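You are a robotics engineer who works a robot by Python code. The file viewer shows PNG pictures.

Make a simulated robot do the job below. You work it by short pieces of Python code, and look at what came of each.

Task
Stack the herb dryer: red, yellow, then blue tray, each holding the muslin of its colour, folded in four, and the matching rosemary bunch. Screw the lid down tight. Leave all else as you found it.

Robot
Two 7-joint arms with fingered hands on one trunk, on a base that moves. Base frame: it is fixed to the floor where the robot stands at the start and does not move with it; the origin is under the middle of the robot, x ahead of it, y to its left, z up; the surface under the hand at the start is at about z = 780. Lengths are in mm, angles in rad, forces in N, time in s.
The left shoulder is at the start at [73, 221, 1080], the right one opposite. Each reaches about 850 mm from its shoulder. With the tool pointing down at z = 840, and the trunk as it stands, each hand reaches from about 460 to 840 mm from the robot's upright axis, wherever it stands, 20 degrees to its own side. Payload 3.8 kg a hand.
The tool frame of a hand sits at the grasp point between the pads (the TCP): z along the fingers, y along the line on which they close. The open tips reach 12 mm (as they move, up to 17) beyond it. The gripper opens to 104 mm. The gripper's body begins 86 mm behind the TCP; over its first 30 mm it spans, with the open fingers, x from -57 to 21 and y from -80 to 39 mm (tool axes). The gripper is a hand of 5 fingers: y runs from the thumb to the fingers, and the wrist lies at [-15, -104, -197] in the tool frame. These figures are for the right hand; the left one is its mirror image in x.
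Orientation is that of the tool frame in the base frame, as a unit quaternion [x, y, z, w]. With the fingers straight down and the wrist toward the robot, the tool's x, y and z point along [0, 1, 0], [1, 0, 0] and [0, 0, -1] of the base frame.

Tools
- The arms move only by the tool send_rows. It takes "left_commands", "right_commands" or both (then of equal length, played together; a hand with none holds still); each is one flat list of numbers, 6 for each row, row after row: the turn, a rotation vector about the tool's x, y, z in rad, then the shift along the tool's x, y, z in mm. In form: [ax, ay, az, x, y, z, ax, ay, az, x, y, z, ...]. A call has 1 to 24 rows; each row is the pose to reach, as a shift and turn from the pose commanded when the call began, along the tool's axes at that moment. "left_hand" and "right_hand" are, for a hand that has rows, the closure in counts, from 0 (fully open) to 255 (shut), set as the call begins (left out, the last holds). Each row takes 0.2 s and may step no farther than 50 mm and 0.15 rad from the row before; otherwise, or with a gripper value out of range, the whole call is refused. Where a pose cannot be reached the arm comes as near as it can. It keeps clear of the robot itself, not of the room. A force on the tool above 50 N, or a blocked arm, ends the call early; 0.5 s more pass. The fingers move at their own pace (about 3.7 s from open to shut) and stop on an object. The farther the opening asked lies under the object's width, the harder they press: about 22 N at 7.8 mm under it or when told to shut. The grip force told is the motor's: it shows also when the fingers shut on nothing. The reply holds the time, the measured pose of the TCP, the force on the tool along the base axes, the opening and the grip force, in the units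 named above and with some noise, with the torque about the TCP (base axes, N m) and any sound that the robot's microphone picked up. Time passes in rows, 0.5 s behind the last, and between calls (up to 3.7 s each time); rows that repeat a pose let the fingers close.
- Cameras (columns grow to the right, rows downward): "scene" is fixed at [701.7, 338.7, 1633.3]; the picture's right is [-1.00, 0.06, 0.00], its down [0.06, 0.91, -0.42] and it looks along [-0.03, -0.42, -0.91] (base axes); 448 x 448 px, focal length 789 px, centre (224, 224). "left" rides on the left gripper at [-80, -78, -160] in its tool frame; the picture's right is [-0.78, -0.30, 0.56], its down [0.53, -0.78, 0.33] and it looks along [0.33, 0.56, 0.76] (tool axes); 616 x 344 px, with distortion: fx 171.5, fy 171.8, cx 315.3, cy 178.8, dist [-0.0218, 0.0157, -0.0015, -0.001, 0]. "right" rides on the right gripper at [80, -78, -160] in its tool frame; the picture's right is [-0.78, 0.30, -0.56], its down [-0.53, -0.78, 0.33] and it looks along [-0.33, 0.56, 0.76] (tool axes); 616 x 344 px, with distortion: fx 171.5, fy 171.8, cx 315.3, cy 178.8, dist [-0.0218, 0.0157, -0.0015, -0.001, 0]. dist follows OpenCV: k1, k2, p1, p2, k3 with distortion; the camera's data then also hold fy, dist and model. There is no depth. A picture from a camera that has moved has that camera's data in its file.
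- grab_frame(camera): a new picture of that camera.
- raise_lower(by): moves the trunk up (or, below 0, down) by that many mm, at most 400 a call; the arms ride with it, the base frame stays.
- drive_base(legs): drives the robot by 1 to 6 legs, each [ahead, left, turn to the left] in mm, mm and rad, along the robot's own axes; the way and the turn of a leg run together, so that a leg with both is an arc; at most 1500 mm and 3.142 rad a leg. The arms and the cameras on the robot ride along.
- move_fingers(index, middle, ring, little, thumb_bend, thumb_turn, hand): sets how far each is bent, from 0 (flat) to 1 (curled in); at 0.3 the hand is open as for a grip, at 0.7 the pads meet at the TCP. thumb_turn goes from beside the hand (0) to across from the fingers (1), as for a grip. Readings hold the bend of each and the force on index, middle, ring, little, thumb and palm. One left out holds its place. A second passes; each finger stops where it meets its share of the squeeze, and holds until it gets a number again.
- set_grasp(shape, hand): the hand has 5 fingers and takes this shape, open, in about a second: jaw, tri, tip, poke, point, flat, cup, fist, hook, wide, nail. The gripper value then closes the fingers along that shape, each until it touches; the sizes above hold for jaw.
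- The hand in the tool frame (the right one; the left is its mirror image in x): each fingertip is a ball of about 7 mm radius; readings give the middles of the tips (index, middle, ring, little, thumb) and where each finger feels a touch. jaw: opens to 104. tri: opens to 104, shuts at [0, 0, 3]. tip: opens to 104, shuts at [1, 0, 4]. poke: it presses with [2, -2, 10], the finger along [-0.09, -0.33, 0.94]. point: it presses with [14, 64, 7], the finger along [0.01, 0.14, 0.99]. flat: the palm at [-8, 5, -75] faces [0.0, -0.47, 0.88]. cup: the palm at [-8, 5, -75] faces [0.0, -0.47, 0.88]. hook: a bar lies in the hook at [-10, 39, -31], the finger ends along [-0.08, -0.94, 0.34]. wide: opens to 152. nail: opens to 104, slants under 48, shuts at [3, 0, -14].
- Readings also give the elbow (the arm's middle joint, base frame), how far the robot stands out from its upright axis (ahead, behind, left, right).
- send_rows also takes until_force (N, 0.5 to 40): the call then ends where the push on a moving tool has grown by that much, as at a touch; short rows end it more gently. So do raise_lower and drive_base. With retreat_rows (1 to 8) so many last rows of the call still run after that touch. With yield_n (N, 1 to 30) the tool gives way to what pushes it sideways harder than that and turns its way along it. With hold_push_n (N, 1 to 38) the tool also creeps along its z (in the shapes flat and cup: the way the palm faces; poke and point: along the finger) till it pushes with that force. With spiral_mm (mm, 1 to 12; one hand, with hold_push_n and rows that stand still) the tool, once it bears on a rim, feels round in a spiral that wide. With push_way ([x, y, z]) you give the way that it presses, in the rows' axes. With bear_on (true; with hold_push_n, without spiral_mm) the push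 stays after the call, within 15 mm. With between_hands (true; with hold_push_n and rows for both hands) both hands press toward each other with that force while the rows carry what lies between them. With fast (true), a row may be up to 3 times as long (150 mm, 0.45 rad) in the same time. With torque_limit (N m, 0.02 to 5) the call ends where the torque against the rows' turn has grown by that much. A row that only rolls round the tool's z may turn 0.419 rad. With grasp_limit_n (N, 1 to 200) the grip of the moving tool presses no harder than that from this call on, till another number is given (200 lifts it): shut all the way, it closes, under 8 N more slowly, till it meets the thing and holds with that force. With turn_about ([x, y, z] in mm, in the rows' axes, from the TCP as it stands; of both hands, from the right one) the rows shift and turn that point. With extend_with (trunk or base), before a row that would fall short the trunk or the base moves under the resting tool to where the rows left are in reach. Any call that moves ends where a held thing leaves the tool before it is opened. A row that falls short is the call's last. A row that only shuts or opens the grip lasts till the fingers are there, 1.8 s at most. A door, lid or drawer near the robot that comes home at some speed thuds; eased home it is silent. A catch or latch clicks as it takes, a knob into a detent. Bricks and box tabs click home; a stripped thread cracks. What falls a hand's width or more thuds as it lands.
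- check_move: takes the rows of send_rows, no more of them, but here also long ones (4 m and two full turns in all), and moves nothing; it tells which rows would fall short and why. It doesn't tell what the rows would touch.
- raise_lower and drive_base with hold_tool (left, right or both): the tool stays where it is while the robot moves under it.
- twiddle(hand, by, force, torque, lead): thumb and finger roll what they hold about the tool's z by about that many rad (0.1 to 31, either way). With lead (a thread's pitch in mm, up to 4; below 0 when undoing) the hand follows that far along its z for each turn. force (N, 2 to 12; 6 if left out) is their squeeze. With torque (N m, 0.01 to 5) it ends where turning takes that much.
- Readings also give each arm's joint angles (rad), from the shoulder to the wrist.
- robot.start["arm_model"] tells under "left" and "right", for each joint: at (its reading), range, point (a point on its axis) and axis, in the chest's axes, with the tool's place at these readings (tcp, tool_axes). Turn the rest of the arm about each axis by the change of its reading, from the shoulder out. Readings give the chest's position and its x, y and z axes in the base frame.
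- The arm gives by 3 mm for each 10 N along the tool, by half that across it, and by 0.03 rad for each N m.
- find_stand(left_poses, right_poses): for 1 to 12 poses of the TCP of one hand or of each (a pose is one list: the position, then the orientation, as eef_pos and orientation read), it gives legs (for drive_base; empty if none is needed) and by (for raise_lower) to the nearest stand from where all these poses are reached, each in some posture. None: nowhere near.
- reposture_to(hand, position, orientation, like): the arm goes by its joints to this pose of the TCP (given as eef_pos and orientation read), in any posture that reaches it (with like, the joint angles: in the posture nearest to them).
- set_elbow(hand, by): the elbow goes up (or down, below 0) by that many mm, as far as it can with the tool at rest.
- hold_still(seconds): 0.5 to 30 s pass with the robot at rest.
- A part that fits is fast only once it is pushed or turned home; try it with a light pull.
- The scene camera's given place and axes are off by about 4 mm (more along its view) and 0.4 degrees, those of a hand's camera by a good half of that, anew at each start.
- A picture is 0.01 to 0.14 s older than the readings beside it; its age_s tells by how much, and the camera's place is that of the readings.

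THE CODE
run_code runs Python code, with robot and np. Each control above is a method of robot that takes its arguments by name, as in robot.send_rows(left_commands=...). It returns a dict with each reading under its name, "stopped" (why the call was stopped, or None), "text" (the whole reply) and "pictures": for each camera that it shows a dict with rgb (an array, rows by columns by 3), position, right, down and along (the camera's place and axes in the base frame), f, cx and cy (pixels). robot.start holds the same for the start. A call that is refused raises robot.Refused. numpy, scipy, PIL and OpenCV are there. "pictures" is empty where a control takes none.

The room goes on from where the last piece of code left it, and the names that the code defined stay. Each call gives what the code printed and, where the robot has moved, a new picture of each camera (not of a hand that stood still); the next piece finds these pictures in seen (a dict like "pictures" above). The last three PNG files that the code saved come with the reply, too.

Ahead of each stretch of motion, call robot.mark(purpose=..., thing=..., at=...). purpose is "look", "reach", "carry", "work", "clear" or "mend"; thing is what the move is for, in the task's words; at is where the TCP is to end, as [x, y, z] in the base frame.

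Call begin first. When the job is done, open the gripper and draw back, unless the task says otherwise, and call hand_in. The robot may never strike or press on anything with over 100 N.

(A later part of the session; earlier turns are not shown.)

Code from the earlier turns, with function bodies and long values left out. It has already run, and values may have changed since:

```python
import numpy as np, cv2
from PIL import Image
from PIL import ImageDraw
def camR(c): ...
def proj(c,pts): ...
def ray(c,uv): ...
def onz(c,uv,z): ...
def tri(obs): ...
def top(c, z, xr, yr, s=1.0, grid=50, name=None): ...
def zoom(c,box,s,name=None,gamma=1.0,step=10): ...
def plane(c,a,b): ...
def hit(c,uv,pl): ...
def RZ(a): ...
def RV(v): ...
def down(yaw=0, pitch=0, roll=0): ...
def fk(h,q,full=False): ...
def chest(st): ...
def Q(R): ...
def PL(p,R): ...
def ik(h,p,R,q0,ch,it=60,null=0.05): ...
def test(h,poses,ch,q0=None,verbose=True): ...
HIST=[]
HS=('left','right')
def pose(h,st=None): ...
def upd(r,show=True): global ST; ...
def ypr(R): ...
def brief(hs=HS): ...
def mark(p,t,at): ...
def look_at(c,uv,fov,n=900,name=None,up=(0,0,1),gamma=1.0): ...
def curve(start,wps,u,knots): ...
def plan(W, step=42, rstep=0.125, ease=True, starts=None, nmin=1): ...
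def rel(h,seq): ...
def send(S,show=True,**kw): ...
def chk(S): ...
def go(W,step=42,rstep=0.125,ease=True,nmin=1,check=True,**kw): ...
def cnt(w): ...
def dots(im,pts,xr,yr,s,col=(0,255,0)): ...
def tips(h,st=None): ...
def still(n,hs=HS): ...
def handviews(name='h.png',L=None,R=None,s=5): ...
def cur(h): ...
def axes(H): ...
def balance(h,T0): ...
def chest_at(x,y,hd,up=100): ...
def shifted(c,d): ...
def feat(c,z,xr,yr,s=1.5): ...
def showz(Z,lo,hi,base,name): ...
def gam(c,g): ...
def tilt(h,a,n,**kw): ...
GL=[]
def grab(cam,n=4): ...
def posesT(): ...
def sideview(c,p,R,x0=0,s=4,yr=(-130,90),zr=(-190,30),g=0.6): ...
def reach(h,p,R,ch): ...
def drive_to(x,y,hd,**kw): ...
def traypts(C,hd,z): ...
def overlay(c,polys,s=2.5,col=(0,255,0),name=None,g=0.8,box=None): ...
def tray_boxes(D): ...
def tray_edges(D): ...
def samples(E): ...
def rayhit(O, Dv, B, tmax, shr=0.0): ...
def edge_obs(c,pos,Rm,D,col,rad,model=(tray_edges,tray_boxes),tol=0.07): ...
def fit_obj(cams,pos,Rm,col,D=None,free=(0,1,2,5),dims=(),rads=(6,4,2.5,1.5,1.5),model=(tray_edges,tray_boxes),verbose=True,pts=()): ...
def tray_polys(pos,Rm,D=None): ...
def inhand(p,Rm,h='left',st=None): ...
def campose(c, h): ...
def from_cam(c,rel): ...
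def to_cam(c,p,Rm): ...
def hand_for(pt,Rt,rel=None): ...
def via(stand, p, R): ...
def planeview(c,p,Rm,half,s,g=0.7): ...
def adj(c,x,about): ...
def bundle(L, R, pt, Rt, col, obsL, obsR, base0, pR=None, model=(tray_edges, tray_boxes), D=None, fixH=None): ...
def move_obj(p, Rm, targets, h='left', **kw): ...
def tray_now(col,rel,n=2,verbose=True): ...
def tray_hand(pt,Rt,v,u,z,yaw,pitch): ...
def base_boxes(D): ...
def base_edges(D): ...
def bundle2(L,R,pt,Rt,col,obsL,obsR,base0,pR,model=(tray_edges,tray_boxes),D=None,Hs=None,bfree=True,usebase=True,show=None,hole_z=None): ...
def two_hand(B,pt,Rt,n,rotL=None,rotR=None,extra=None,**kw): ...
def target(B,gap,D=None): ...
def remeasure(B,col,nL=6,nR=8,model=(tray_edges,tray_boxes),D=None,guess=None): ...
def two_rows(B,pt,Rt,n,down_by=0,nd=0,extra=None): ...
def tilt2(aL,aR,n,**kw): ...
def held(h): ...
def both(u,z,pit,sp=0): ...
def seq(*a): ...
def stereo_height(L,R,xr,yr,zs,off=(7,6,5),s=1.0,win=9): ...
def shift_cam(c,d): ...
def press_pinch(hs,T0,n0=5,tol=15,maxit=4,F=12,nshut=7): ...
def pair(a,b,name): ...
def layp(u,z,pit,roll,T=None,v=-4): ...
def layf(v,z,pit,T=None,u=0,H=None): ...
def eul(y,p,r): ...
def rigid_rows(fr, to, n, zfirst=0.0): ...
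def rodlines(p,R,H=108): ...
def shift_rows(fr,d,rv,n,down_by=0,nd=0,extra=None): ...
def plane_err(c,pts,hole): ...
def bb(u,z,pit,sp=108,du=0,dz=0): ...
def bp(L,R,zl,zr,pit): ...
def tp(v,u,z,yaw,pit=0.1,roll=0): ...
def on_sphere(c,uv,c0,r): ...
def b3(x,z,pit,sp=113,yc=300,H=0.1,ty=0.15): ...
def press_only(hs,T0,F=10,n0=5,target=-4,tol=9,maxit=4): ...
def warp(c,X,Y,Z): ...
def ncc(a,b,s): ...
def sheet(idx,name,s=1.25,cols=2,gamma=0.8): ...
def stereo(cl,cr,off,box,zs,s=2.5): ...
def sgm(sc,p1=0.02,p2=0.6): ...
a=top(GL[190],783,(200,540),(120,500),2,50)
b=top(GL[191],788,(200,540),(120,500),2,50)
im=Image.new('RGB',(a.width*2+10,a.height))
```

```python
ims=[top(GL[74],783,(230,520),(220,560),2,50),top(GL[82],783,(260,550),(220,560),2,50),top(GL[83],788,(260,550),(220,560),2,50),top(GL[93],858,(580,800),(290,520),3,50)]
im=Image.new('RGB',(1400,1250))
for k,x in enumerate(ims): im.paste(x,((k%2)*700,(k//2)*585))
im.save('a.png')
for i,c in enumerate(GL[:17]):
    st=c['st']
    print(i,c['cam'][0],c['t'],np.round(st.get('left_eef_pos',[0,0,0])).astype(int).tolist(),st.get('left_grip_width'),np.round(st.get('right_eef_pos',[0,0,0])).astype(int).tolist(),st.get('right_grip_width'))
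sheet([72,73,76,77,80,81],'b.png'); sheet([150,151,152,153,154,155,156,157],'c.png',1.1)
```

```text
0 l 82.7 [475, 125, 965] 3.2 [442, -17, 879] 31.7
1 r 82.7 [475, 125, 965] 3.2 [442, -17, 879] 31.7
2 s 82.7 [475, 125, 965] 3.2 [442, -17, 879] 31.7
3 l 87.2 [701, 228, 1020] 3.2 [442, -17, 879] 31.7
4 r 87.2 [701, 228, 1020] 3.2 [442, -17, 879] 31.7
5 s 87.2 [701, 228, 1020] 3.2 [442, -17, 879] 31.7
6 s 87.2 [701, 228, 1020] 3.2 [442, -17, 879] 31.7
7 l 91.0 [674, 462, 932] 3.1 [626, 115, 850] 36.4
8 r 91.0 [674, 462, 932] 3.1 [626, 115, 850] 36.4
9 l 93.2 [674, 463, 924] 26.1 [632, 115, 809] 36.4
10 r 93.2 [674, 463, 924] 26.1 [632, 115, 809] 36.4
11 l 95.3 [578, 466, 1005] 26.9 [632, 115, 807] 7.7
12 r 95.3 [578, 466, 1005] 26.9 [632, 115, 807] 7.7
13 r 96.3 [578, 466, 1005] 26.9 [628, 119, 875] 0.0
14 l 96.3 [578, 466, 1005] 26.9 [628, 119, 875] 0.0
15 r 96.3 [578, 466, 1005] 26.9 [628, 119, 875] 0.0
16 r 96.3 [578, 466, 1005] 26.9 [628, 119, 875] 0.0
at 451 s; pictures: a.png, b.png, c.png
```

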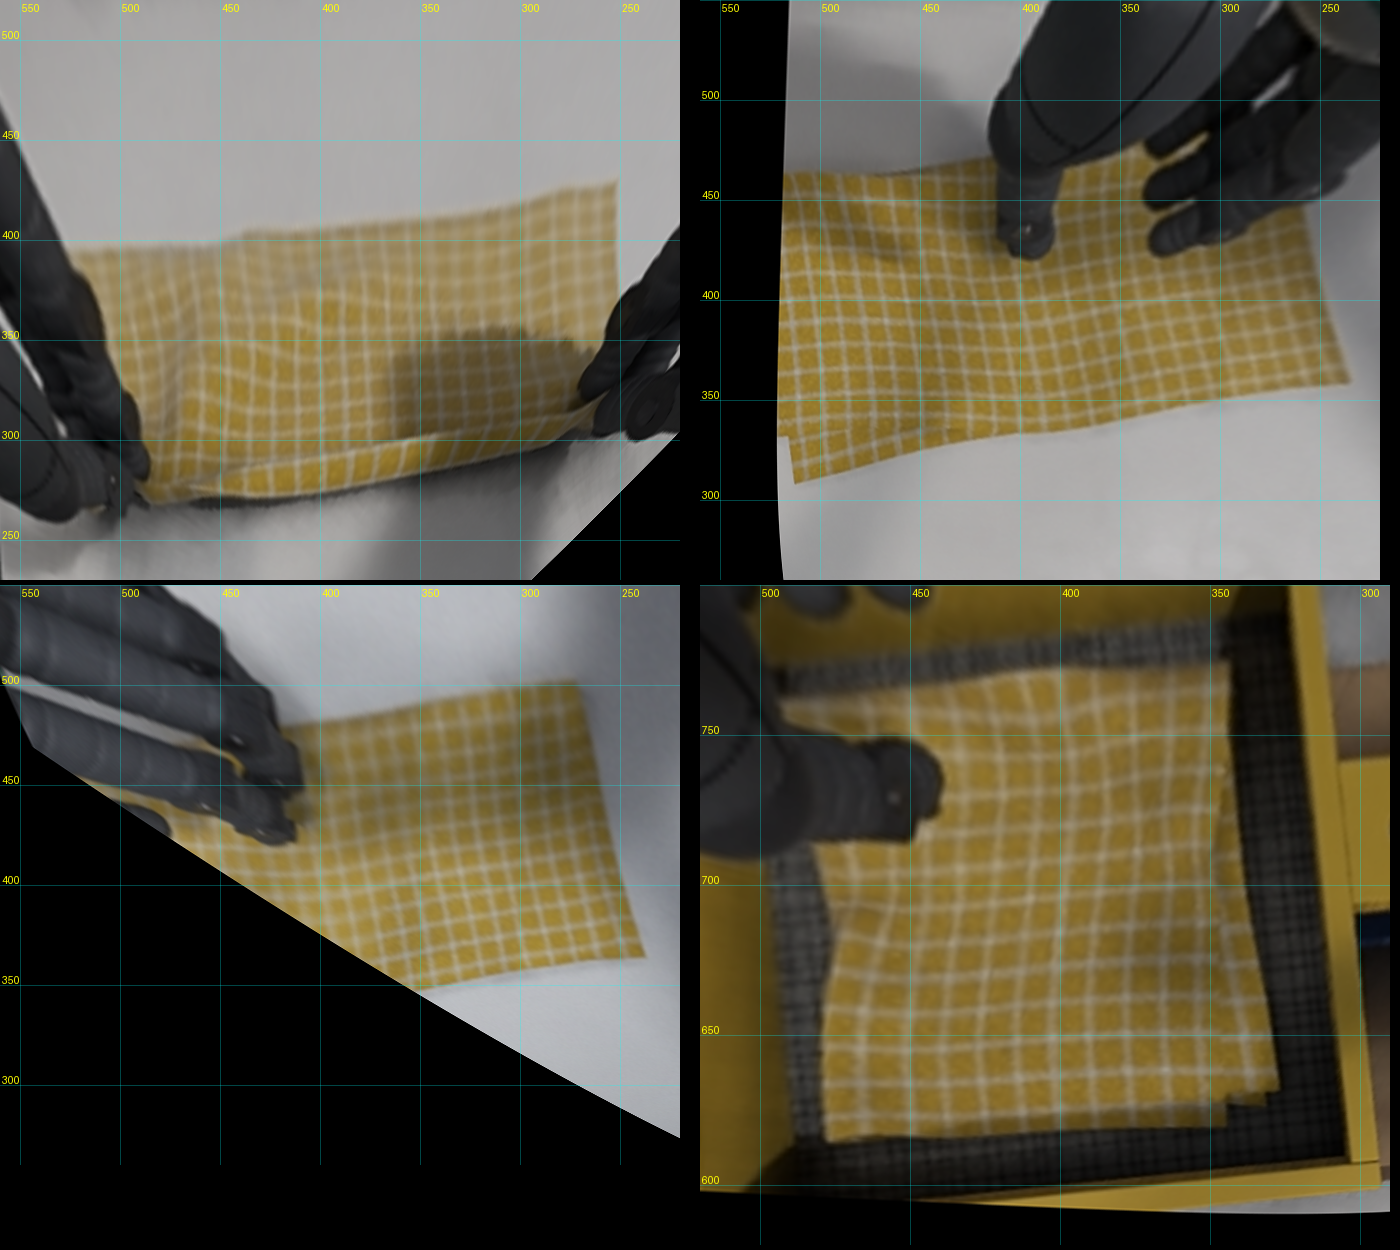

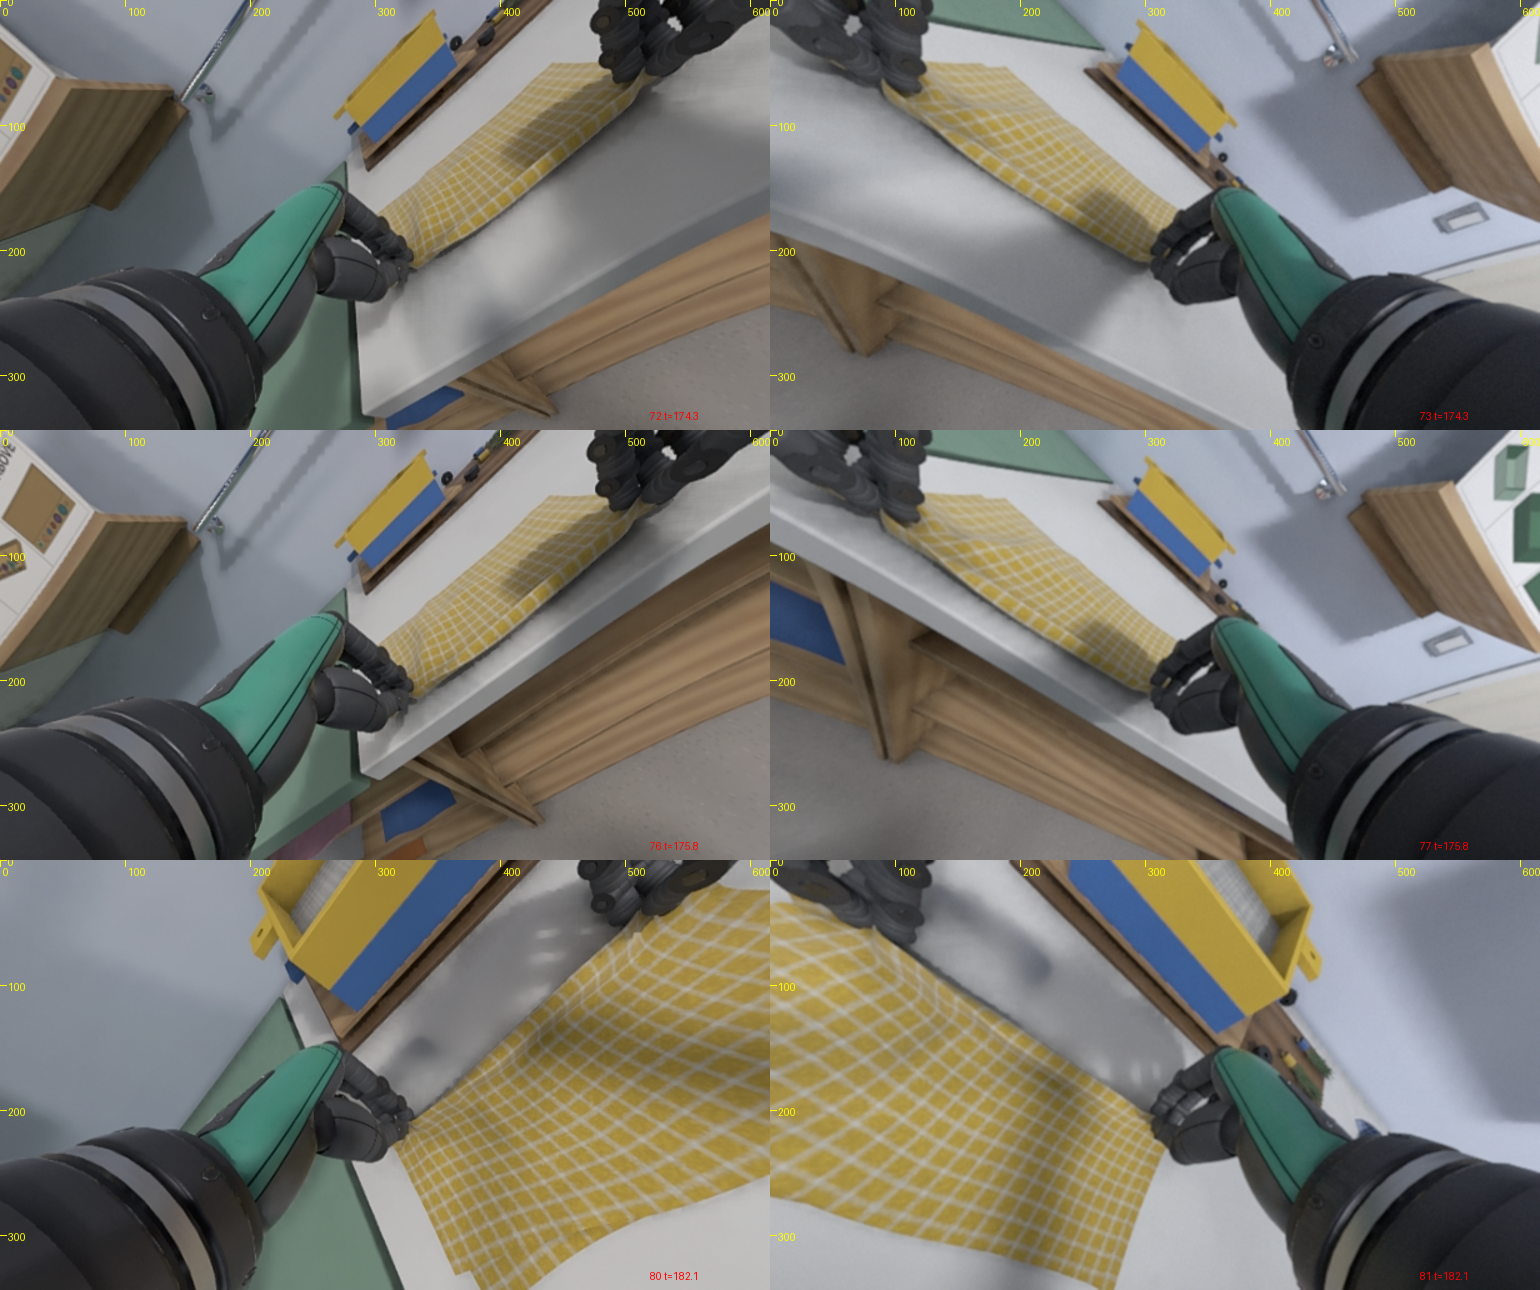

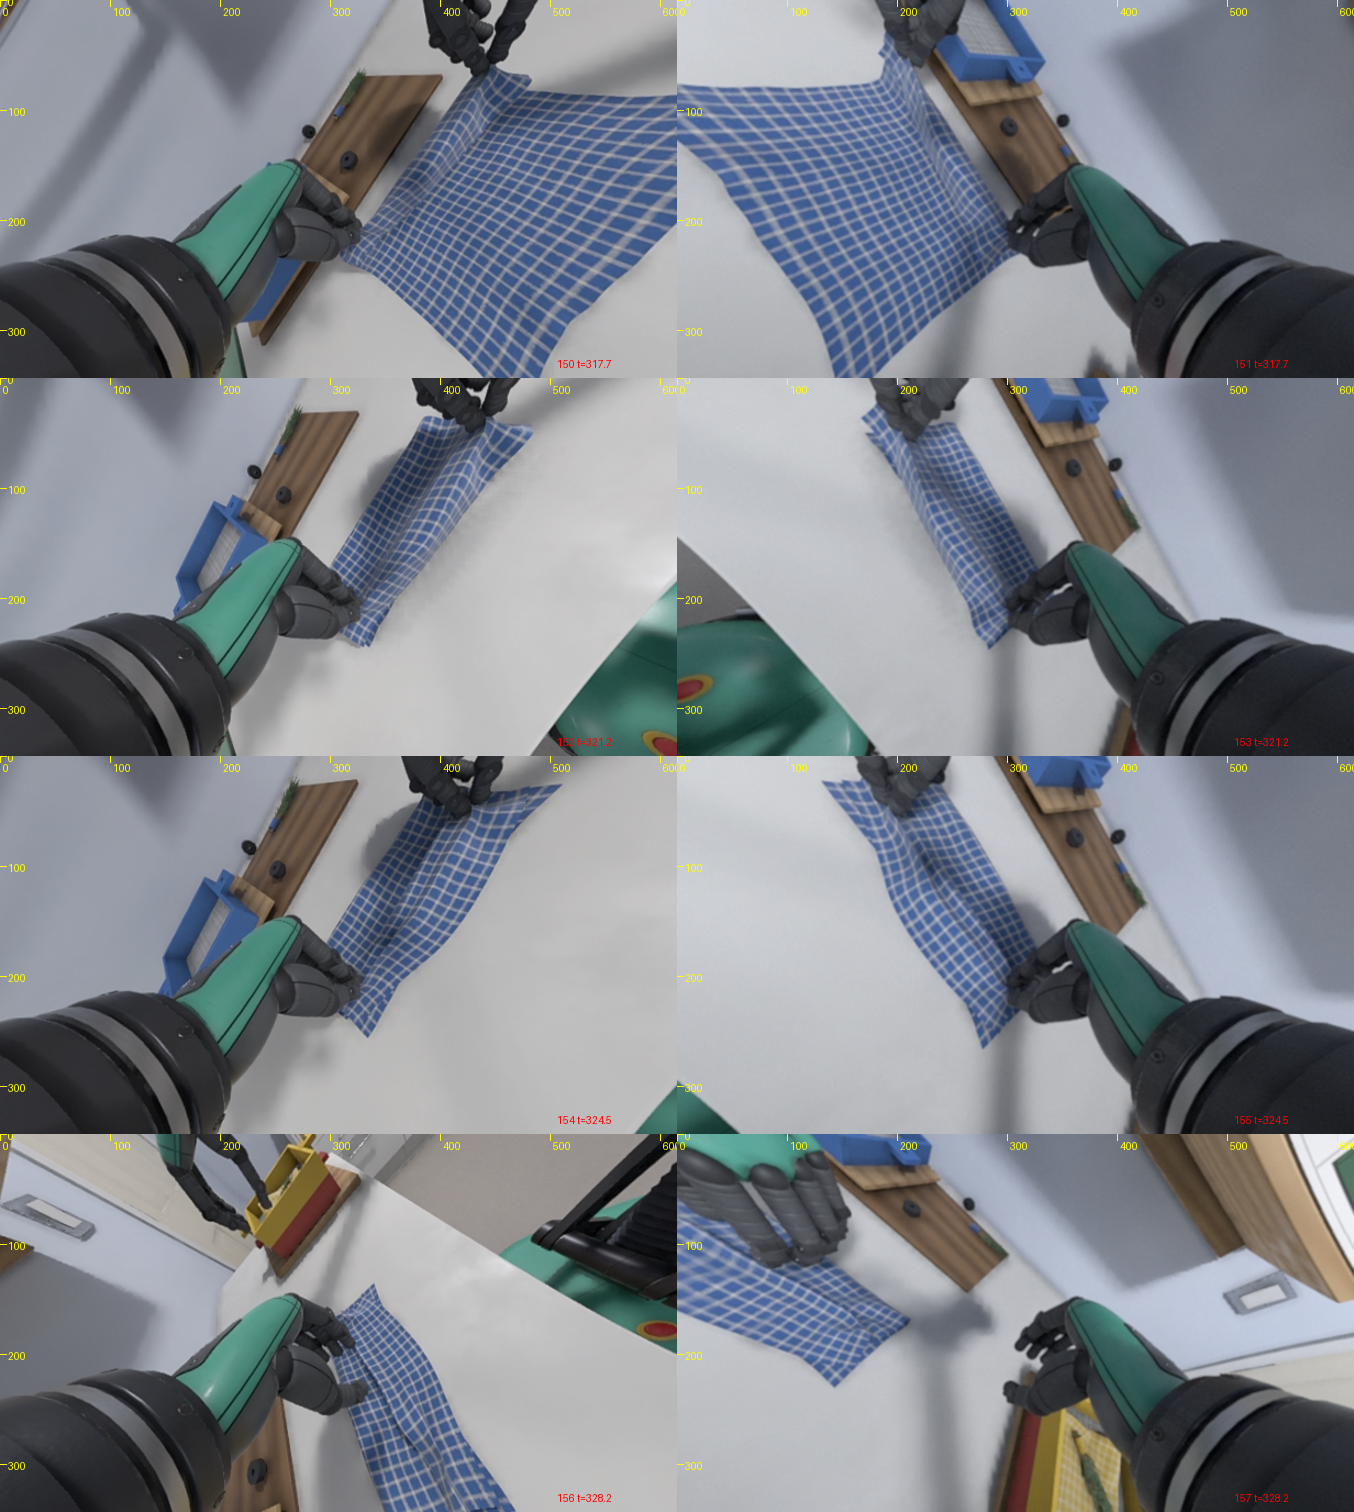

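```python
k=dict(yc=305,ty=0.12)
pts=[(-10,146,0.04),(-24,130,0.04),(-28,112,0.04),(-36,95,0.05),(-62,66,0.07),(-95,36,0.10),(-126,11,0.12)]
W=seq(*[b3(520+d,z,p,110,**k) for d,z,p in pts])
mark('work','blue muslin',W['left'][-1][0])
r=go(W,step=14)
print(held('left'),held('right'))
cl=grab('left',6); cr=grab('right',6)
a=top(cl,783,(340,560),(150,490),4,50,'a.png'); b=top(cr,788,(340,560),(150,490),4,50,'b.png')
```

```text
check: every row is in reach
t 454.5 stopped: None base [-186.8, 317.0, 0.101]
  l [383.7 413.4 800.2] [-0.021  0.123 -0.   ] F [-0.4, 0.2, 0.6] T [-0.07, 0.0, -0.08] w 0.3 g 21.7 [0.0, 0.0, 0.0, 0.0, 0.1, 0.0] el [48.1, 686.0, 963.9]
  r [412.2 200.5 806.4] [0.217 0.12  0.001] F [-0.1, 0.6, 0.5] T [0.01, -0.02, -0.01] w 3.7 g 22.2 [0.0, 0.0, 0.1, 0.0, 0.0, 0.0] el [36.1, -32.9, 908.9]
  >> left joints allow a turn about the tool's z of: [2.618, -1.396]
  >> right joints allow a turn about the tool's z of: [2.269, -3.142]
  >> stops so far: 1, the hardest at 72 N
False True
at 455 s; pictures: scene, right, left, a.png, b.png
```

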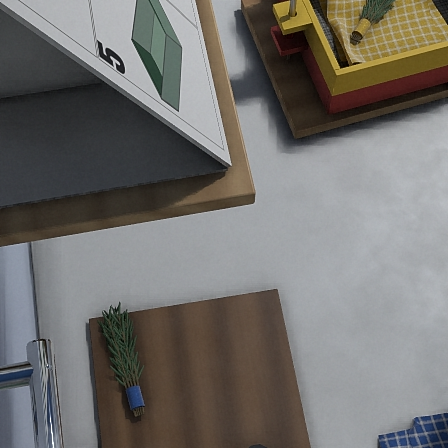

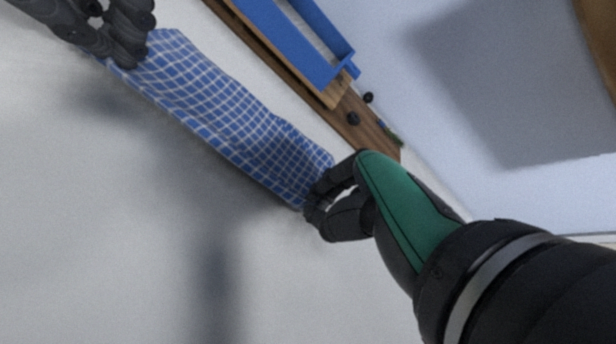

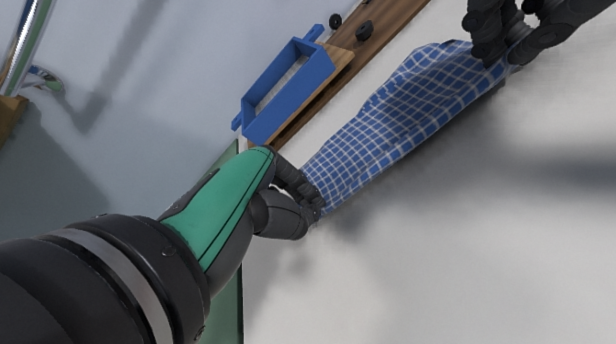

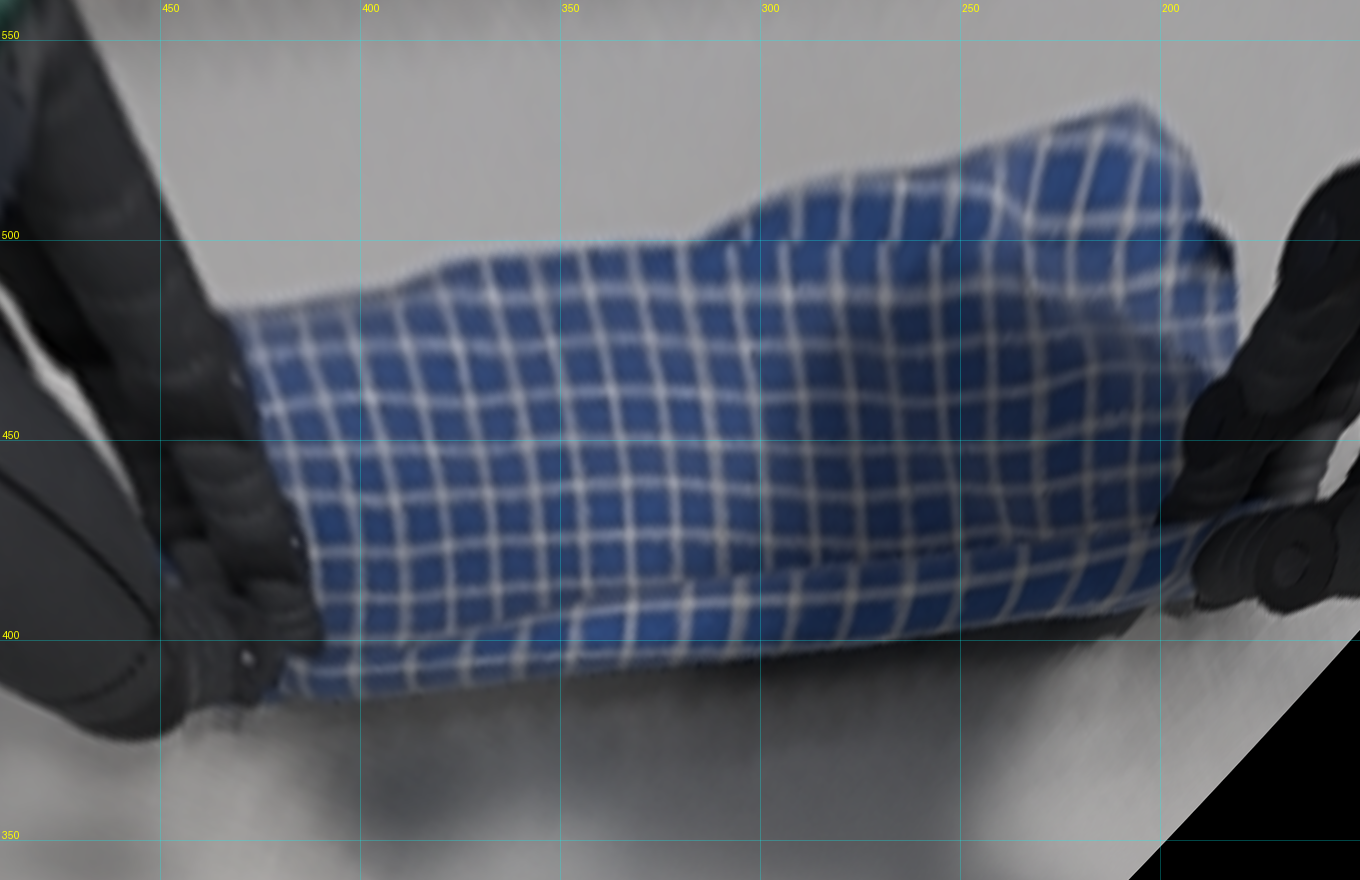

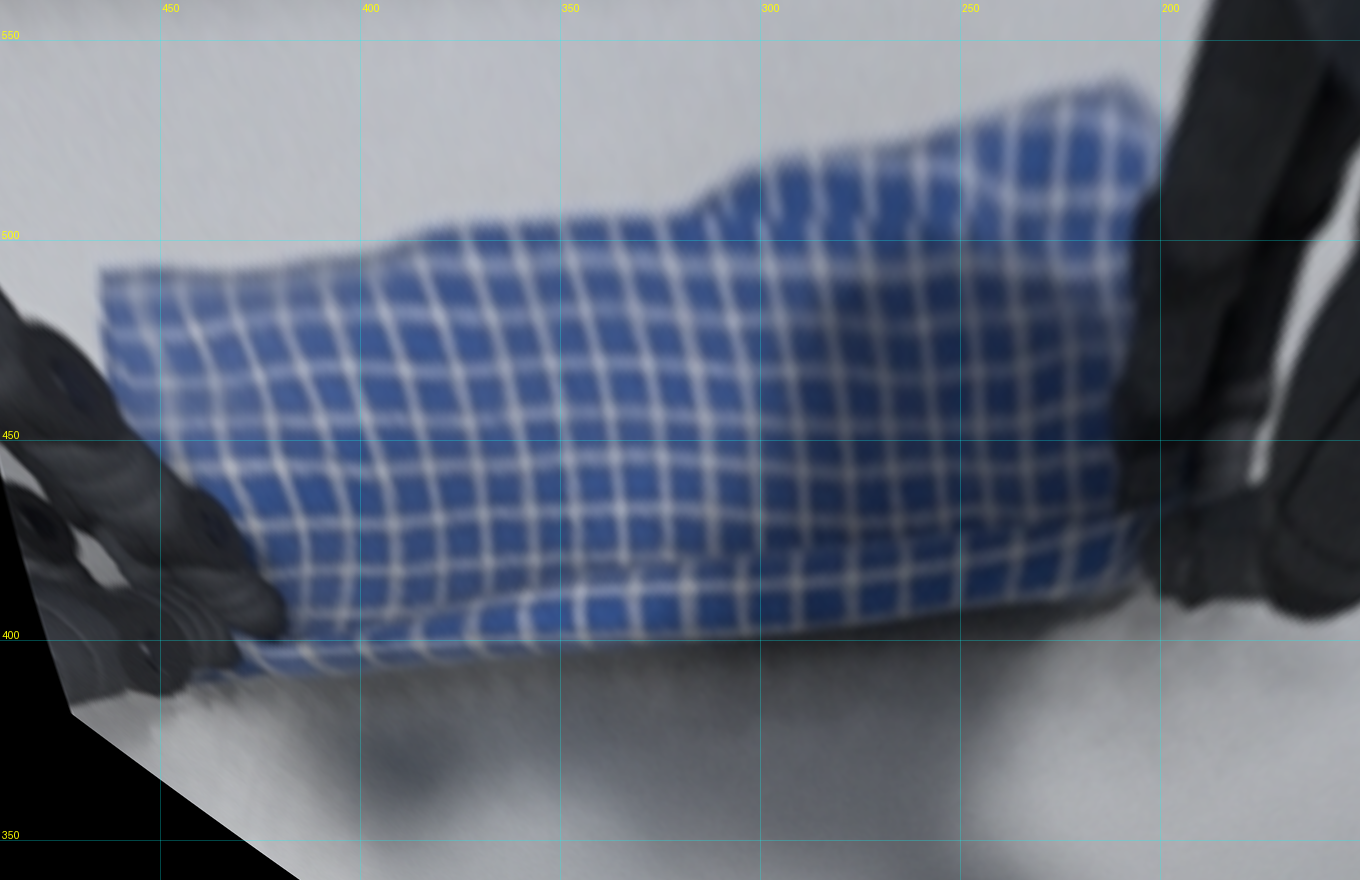

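```python
cs=grab('scene',8); zoom(cs,(368,398,448,448),12,'a.png',0.7,10)
zoom(cl,(340,25,530,135),7,'b.png',0.7,10); zoom(cr,(120,15,350,175),6,'c.png',0.7,10)
```

```text
at 455 s; pictures: a.png, b.png, c.png
```

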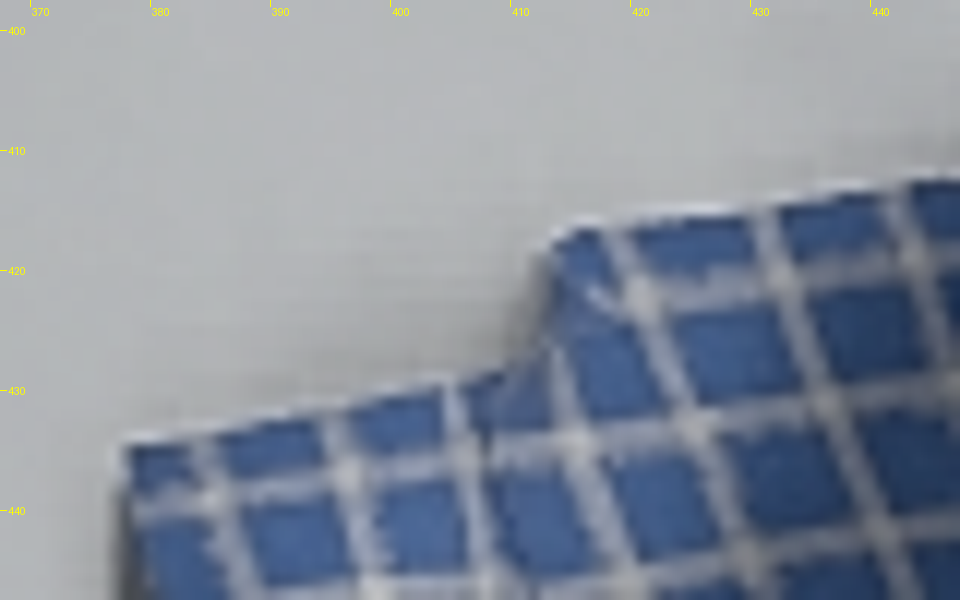

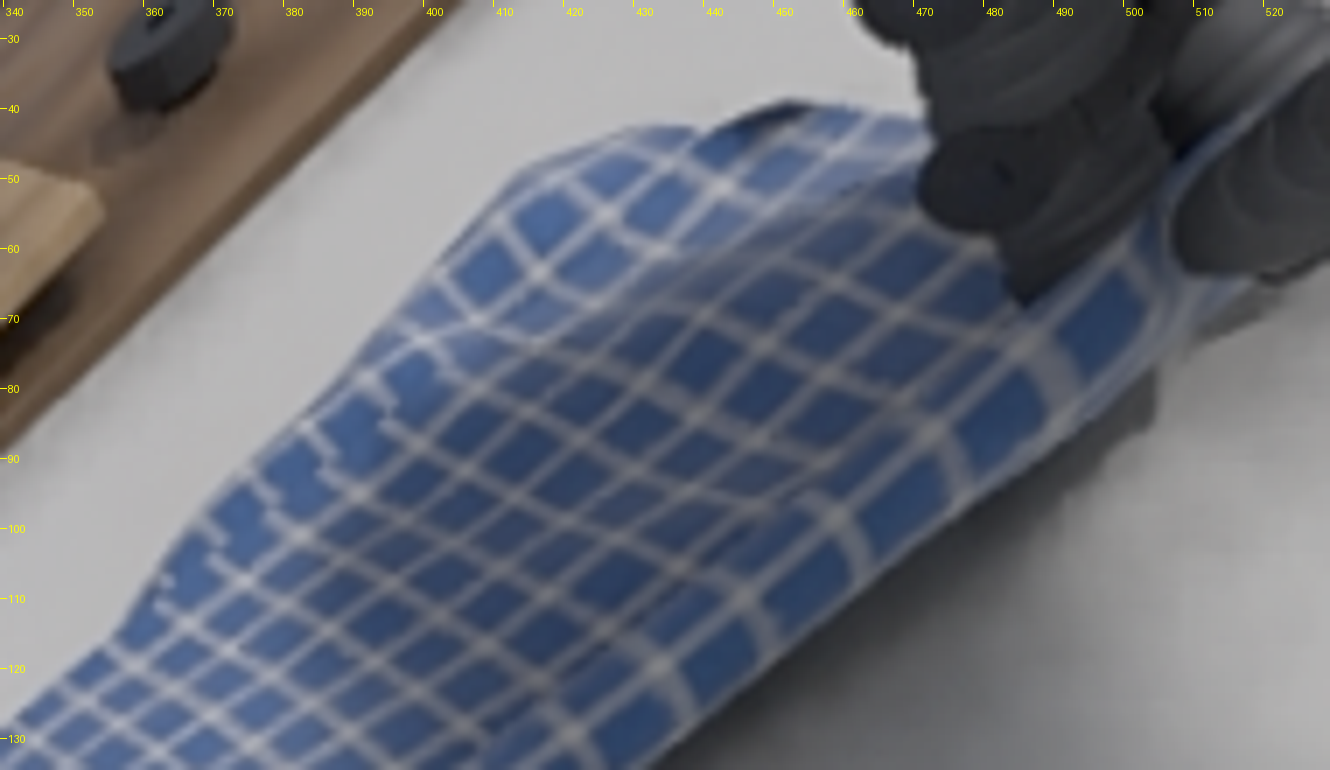

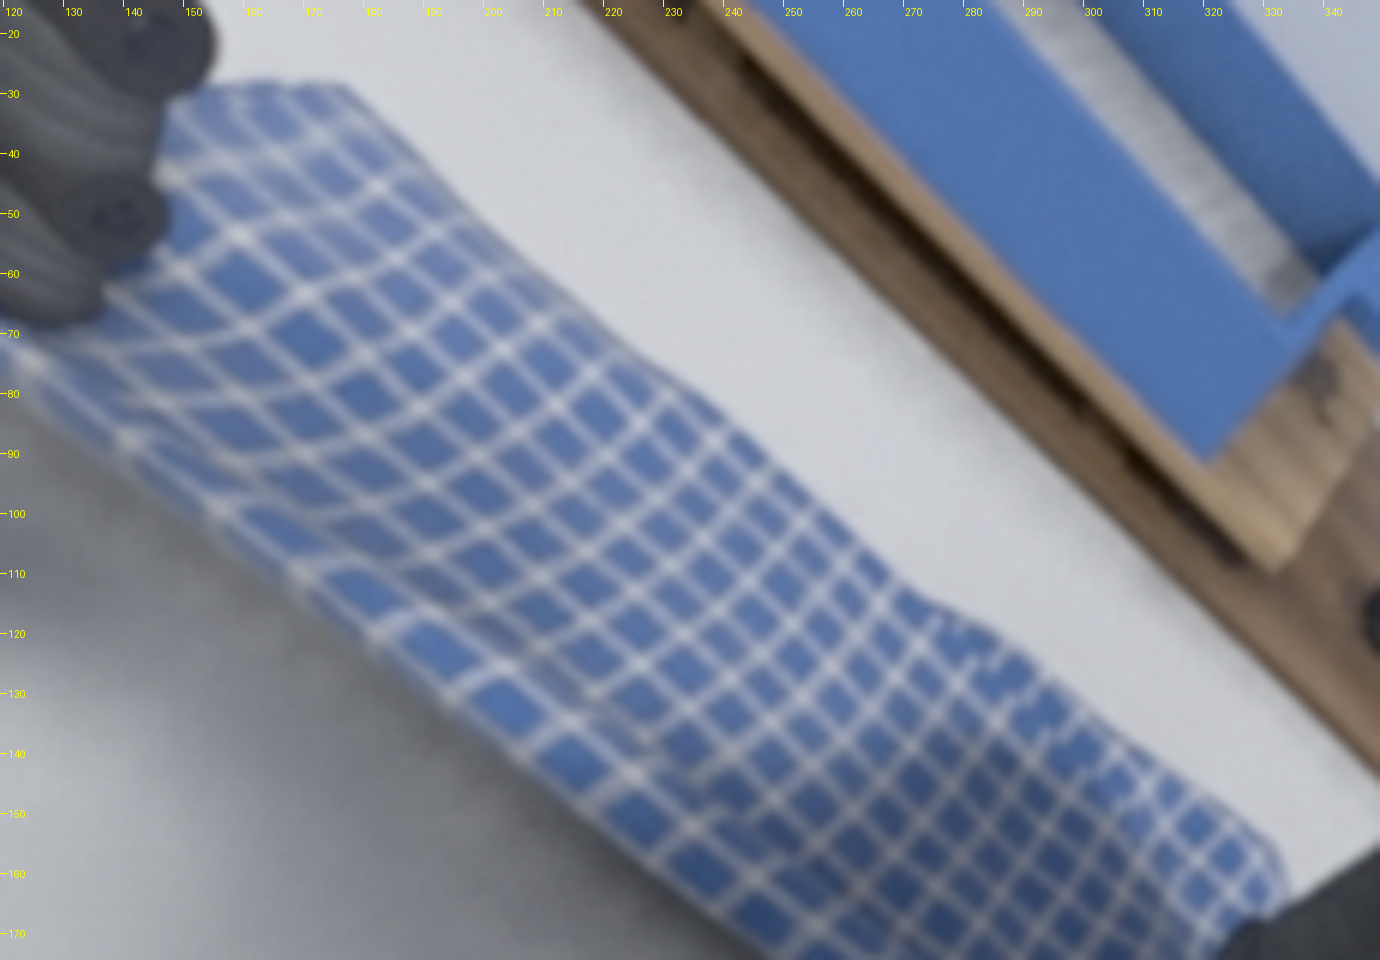

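```python
def two(xl,zl,xr,zr,pit,d=215.5,yc=305,ty=0.12):
    dx=xr-xl; dz=zr-zl; dy=np.sqrt(d*d-dx*dx-dz*dz); Hh=np.arctan2(dx,dy); y0=yc+((xl+xr)/2-400)*0.1
    return {'left':(np.array([xl,y0+dy/2,790.+zl]),down(Hh-ty,pit)),'right':(np.array([xr+5,y0-dy/2+3,795.+zr]),down(Hh+ty,pit))}
print(np.linalg.norm(pose('left')[0]-(pose('right')[0]-[5,3,5])))
d0=217.0
W=seq(two(420,46,452,46,0.10,d0),two(455,85,498,80,0.06,d0),two(478,112,531,100,0.04,d0),two(467,101,525,88,0.04,d0),two(449,80,509,68,0.06,d0),two(421,50,479,42,0.09,d0),two(398,24,452,21,0.11,d0),two(385,10,436,10,0.12,d0))
for h in HS: print([np.round(w[0]).tolist() for w in W[h]])
mark('mend','blue muslin',W['left'][-1][0])
r=go(W,step=16)
print(held('left'),held('right'))
cl=grab('left',6); cr=grab('right',6)
a=top(cl,783,(340,560),(150,490),4,50,'a.png'); b=top(cr,788,(340,560),(150,490),4,50,'b.png')
cs=grab('scene',8); zoom(cs,(368,398,448,448),12,'c.png',0.7,10)
```

```text
217.17849801488174
[[420.0, 416.0, 836.0], [455.0, 419.0, 875.0], [478.0, 420.0, 902.0], [467.0, 419.0, 891.0], [449.0, 417.0, 870.0], [421.0, 414.0, 840.0], [398.0, 413.0, 814.0], [385.0, 412.0, 800.0]]
[[457.0, 204.0, 841.0], [503.0, 209.0, 875.0], [536.0, 213.0, 895.0], [530.0, 213.0, 883.0], [514.0, 212.0, 863.0], [484.0, 209.0, 837.0], [457.0, 205.0, 816.0], [441.0, 204.0, 805.0]]
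check: every row is in reach
t 459.0 stopped: None base [-186.8, 317.0, 0.101]
  l [384.5 411.8 799.9] [ 0.121  0.12  -0.   ] F [0.1, 0.4, 0.8] T [-0.13, 0.08, -0.14] w 0.2 g 22.1 [0.0, 0.0, 0.1, 0.0, 0.0, 0.0] el [56.8, 673.0, 962.9]
  r [440.8 203.9 804.9] [0.362 0.123 0.005] F [-0.5, 0.6, 0.8] T [0.0, 0.0, -0.02] w 3.6 g 21.7 [0.1, 0.0, 0.1, 0.0, 0.0, 0.0] el [54.1, -27.0, 917.9]
  >> left joints allow a turn about the tool's z of: [2.618, -2.094]
  >> right joints allow a turn about the tool's z of: [2.618, -1.92]
  >> stops so far: 1, the hardest at 72 N
False True
at 459 s; pictures: scene, right, left, a.png, b.png, c.png
```

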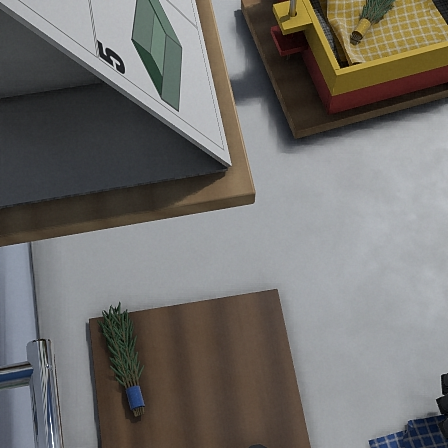

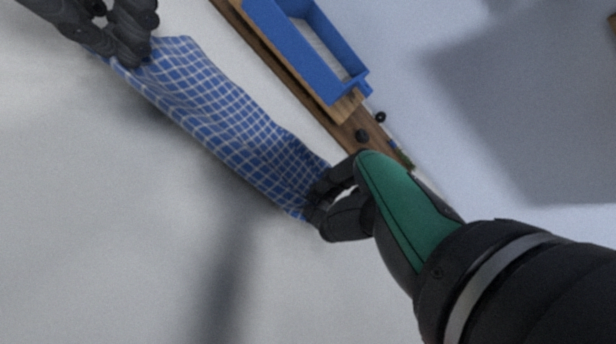

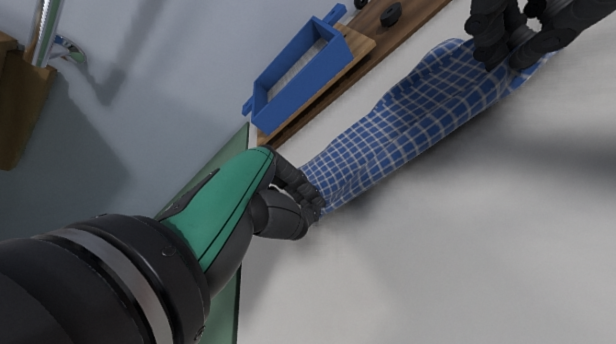

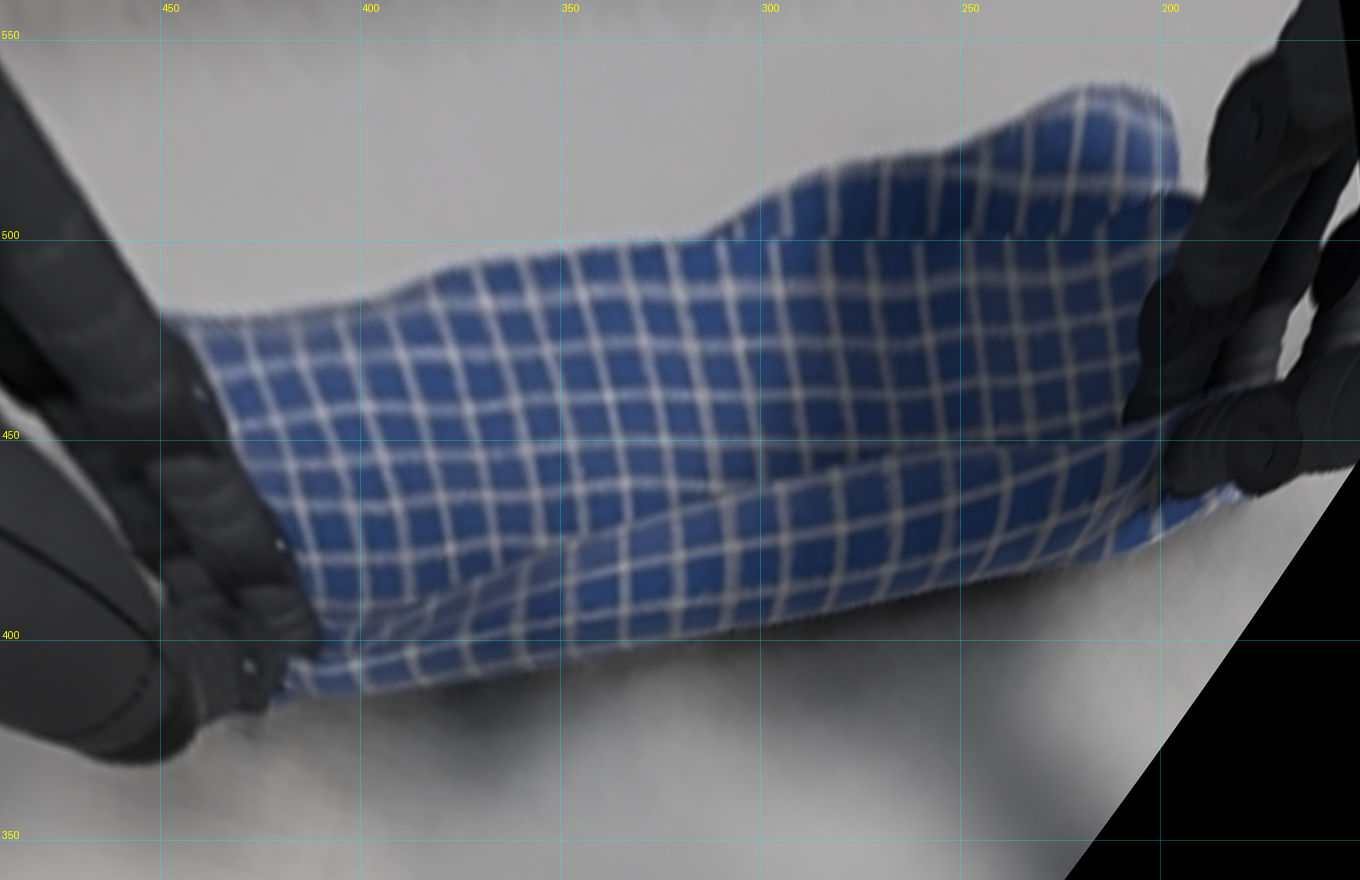

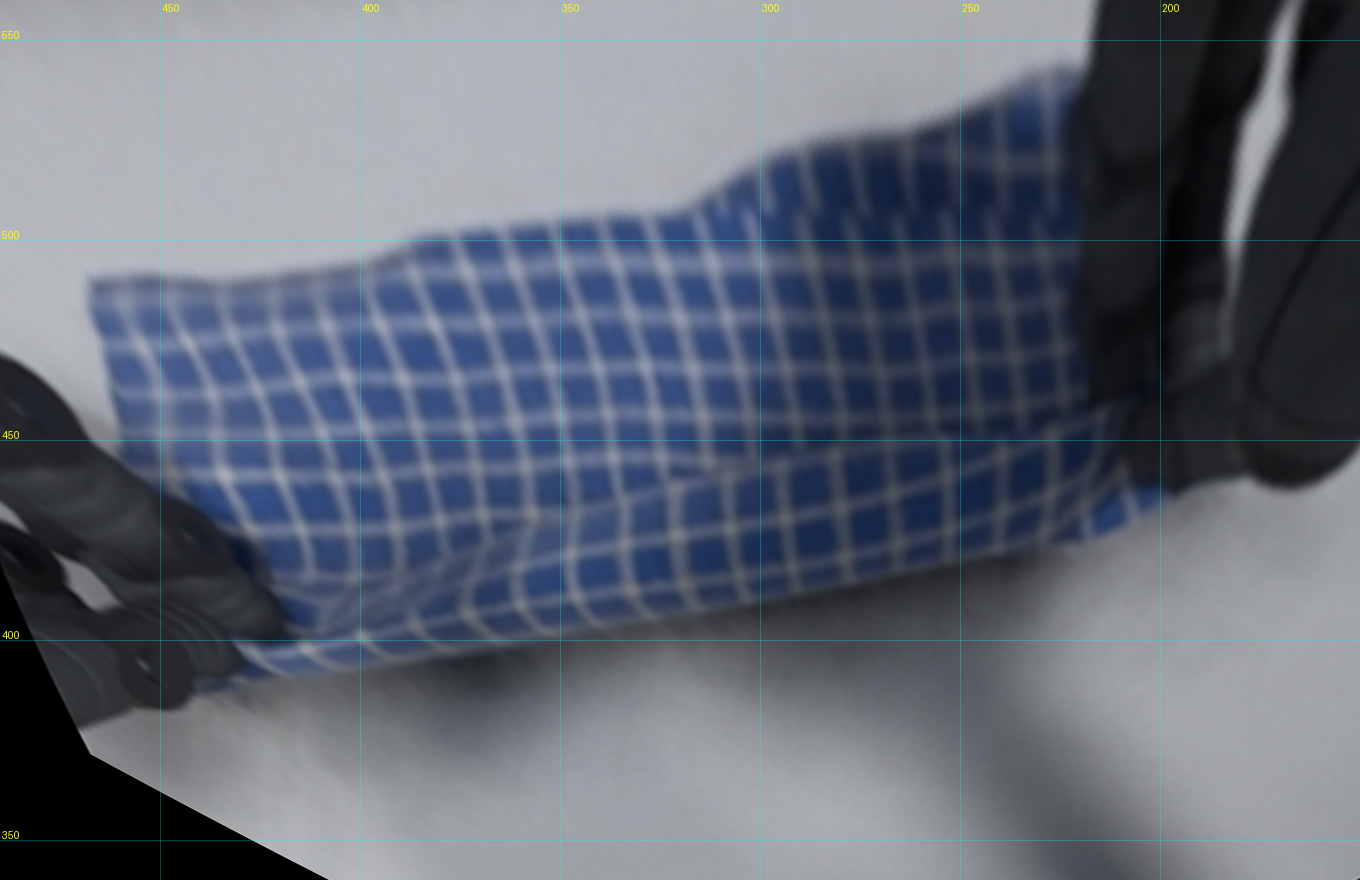

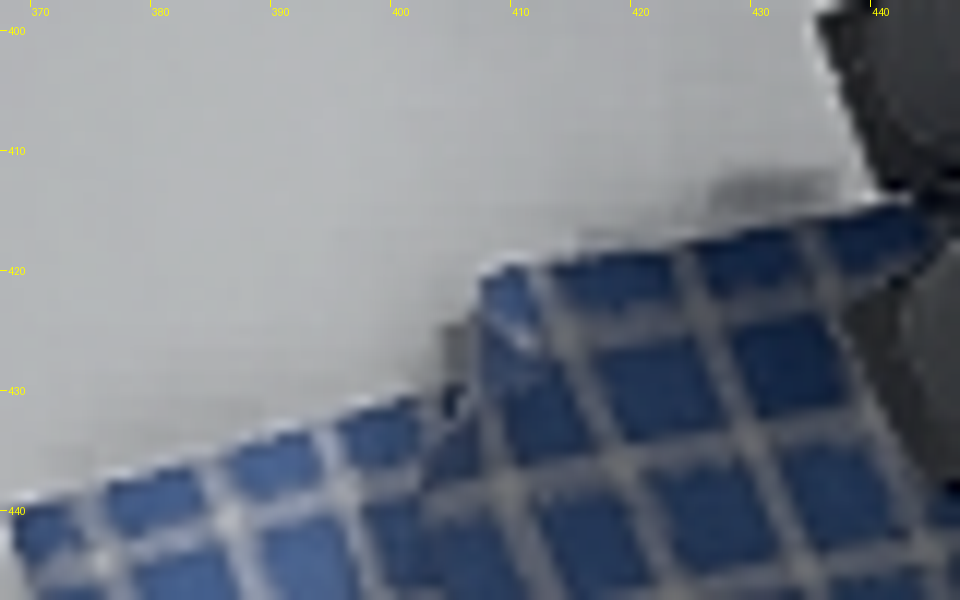

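```python
ims=[]
for i,box in ((142,(250,150,420,290)),(143,(196,150,366,290)),(144,(250,150,420,290)),(145,(196,150,366,290)),(180,(196,150,366,290)),(183,(250,150,420,290)),(146,(250,150,420,290)),(184,(250,150,420,290)),(185,(196,150,366,290))):
    x=zoom(GL[i],box,3,None,0.7,50); ImageDraw.Draw(x).text((380,400),f"{i} t={GL[i]['t']}",fill=(255,0,0)); ims.append(x)
im=Image.new('RGB',(510*3,420*3))
for k,x in enumerate(ims): im.paste(x,((k%3)*510,(k//3)*420))
im.save('a.png')
sheet([148,149,163,164,165,166,167,169],'b.png',1.1)
for r in HIST:
    if r.get('clock') and 294<r['clock']<350 and 'left_eef_pos' in r and 'right_eef_pos' in r:
        print(r['clock'],np.round(r['left_eef_pos']),r['left_grip_width'],np.round(r['right_eef_pos']),r['right_grip_width'])
```

```text
294.4 [400. 285. 906.] 33.4 [400. -41. 930.] 29.9
296.4 [257. 243. 795.] 33.4 [300.  74. 800.] 31.6
297.5 [256. 243. 791.] 33.4 [300.  75. 797.] 31.8
298.6 [257. 242. 791.] 34.4 [300.  75. 797.] 31.2
300.5 [235. 254. 791.] 34.1 [255.  62. 797.] 32.0
302.6 [280. 254. 794.] 34.1 [322.  52. 799.] 31.6
304.4 [281. 254. 790.] 32.6 [321.  53. 796.] 34.9
305.3 [281. 254. 790.] 34.2 [322.  53. 796.] 31.6
307.4 [281. 253. 790.] 0.0 [321.  53. 796.] 0.0
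308.9 [280. 254. 833.] 0.0 [321.  52. 838.] 0.0
312.0 [ 308.  259. 1058.] 0.0 [ 336.   49. 1046.] 0.0
312.8 [ 308.  259. 1058.] 0.0 [ 336.   49. 1046.] 0.0
317.7 [521. 281. 861.] 0.0 [536.  72. 862.] 0.0
321.2 [382. 269. 826.] 0.0 [405.  59. 837.] 0.0
324.5 [396. 270. 802.] 0.0 [428.  61. 806.] 0.0
328.2 [422. 163. 849.] 33.0 [470. -96. 935.] 29.9
331.2 [449. 163. 796.] 33.0 [391. 164. 800.] 0.0
332.6 [449. 163. 797.] 33.0 [394. 165. 795.] 0.0
333.9 [448. 162. 794.] 33.0 [394. 165. 795.] 0.0
335.0 [449. 164. 793.] 33.0 [394. 165. 795.] 0.0
336.9 [476. 166. 791.] 35.5 [394. 166. 795.] 0.0
341.9 [418. 166. 796.] 34.4 [470. -71. 920.] 29.7
343.5 [418. 164. 790.] 33.8 [469. -71. 920.] 29.7
344.3 [418. 164. 790.] 33.5 [469. -71. 920.] 29.7
347.9 [419. 165. 790.] 0.0 [469. -71. 920.] 29.7
349.1 [418. 165. 832.] 0.0 [470. -71. 920.] 29.7
at 459 s; pictures: a.png, b.png
```

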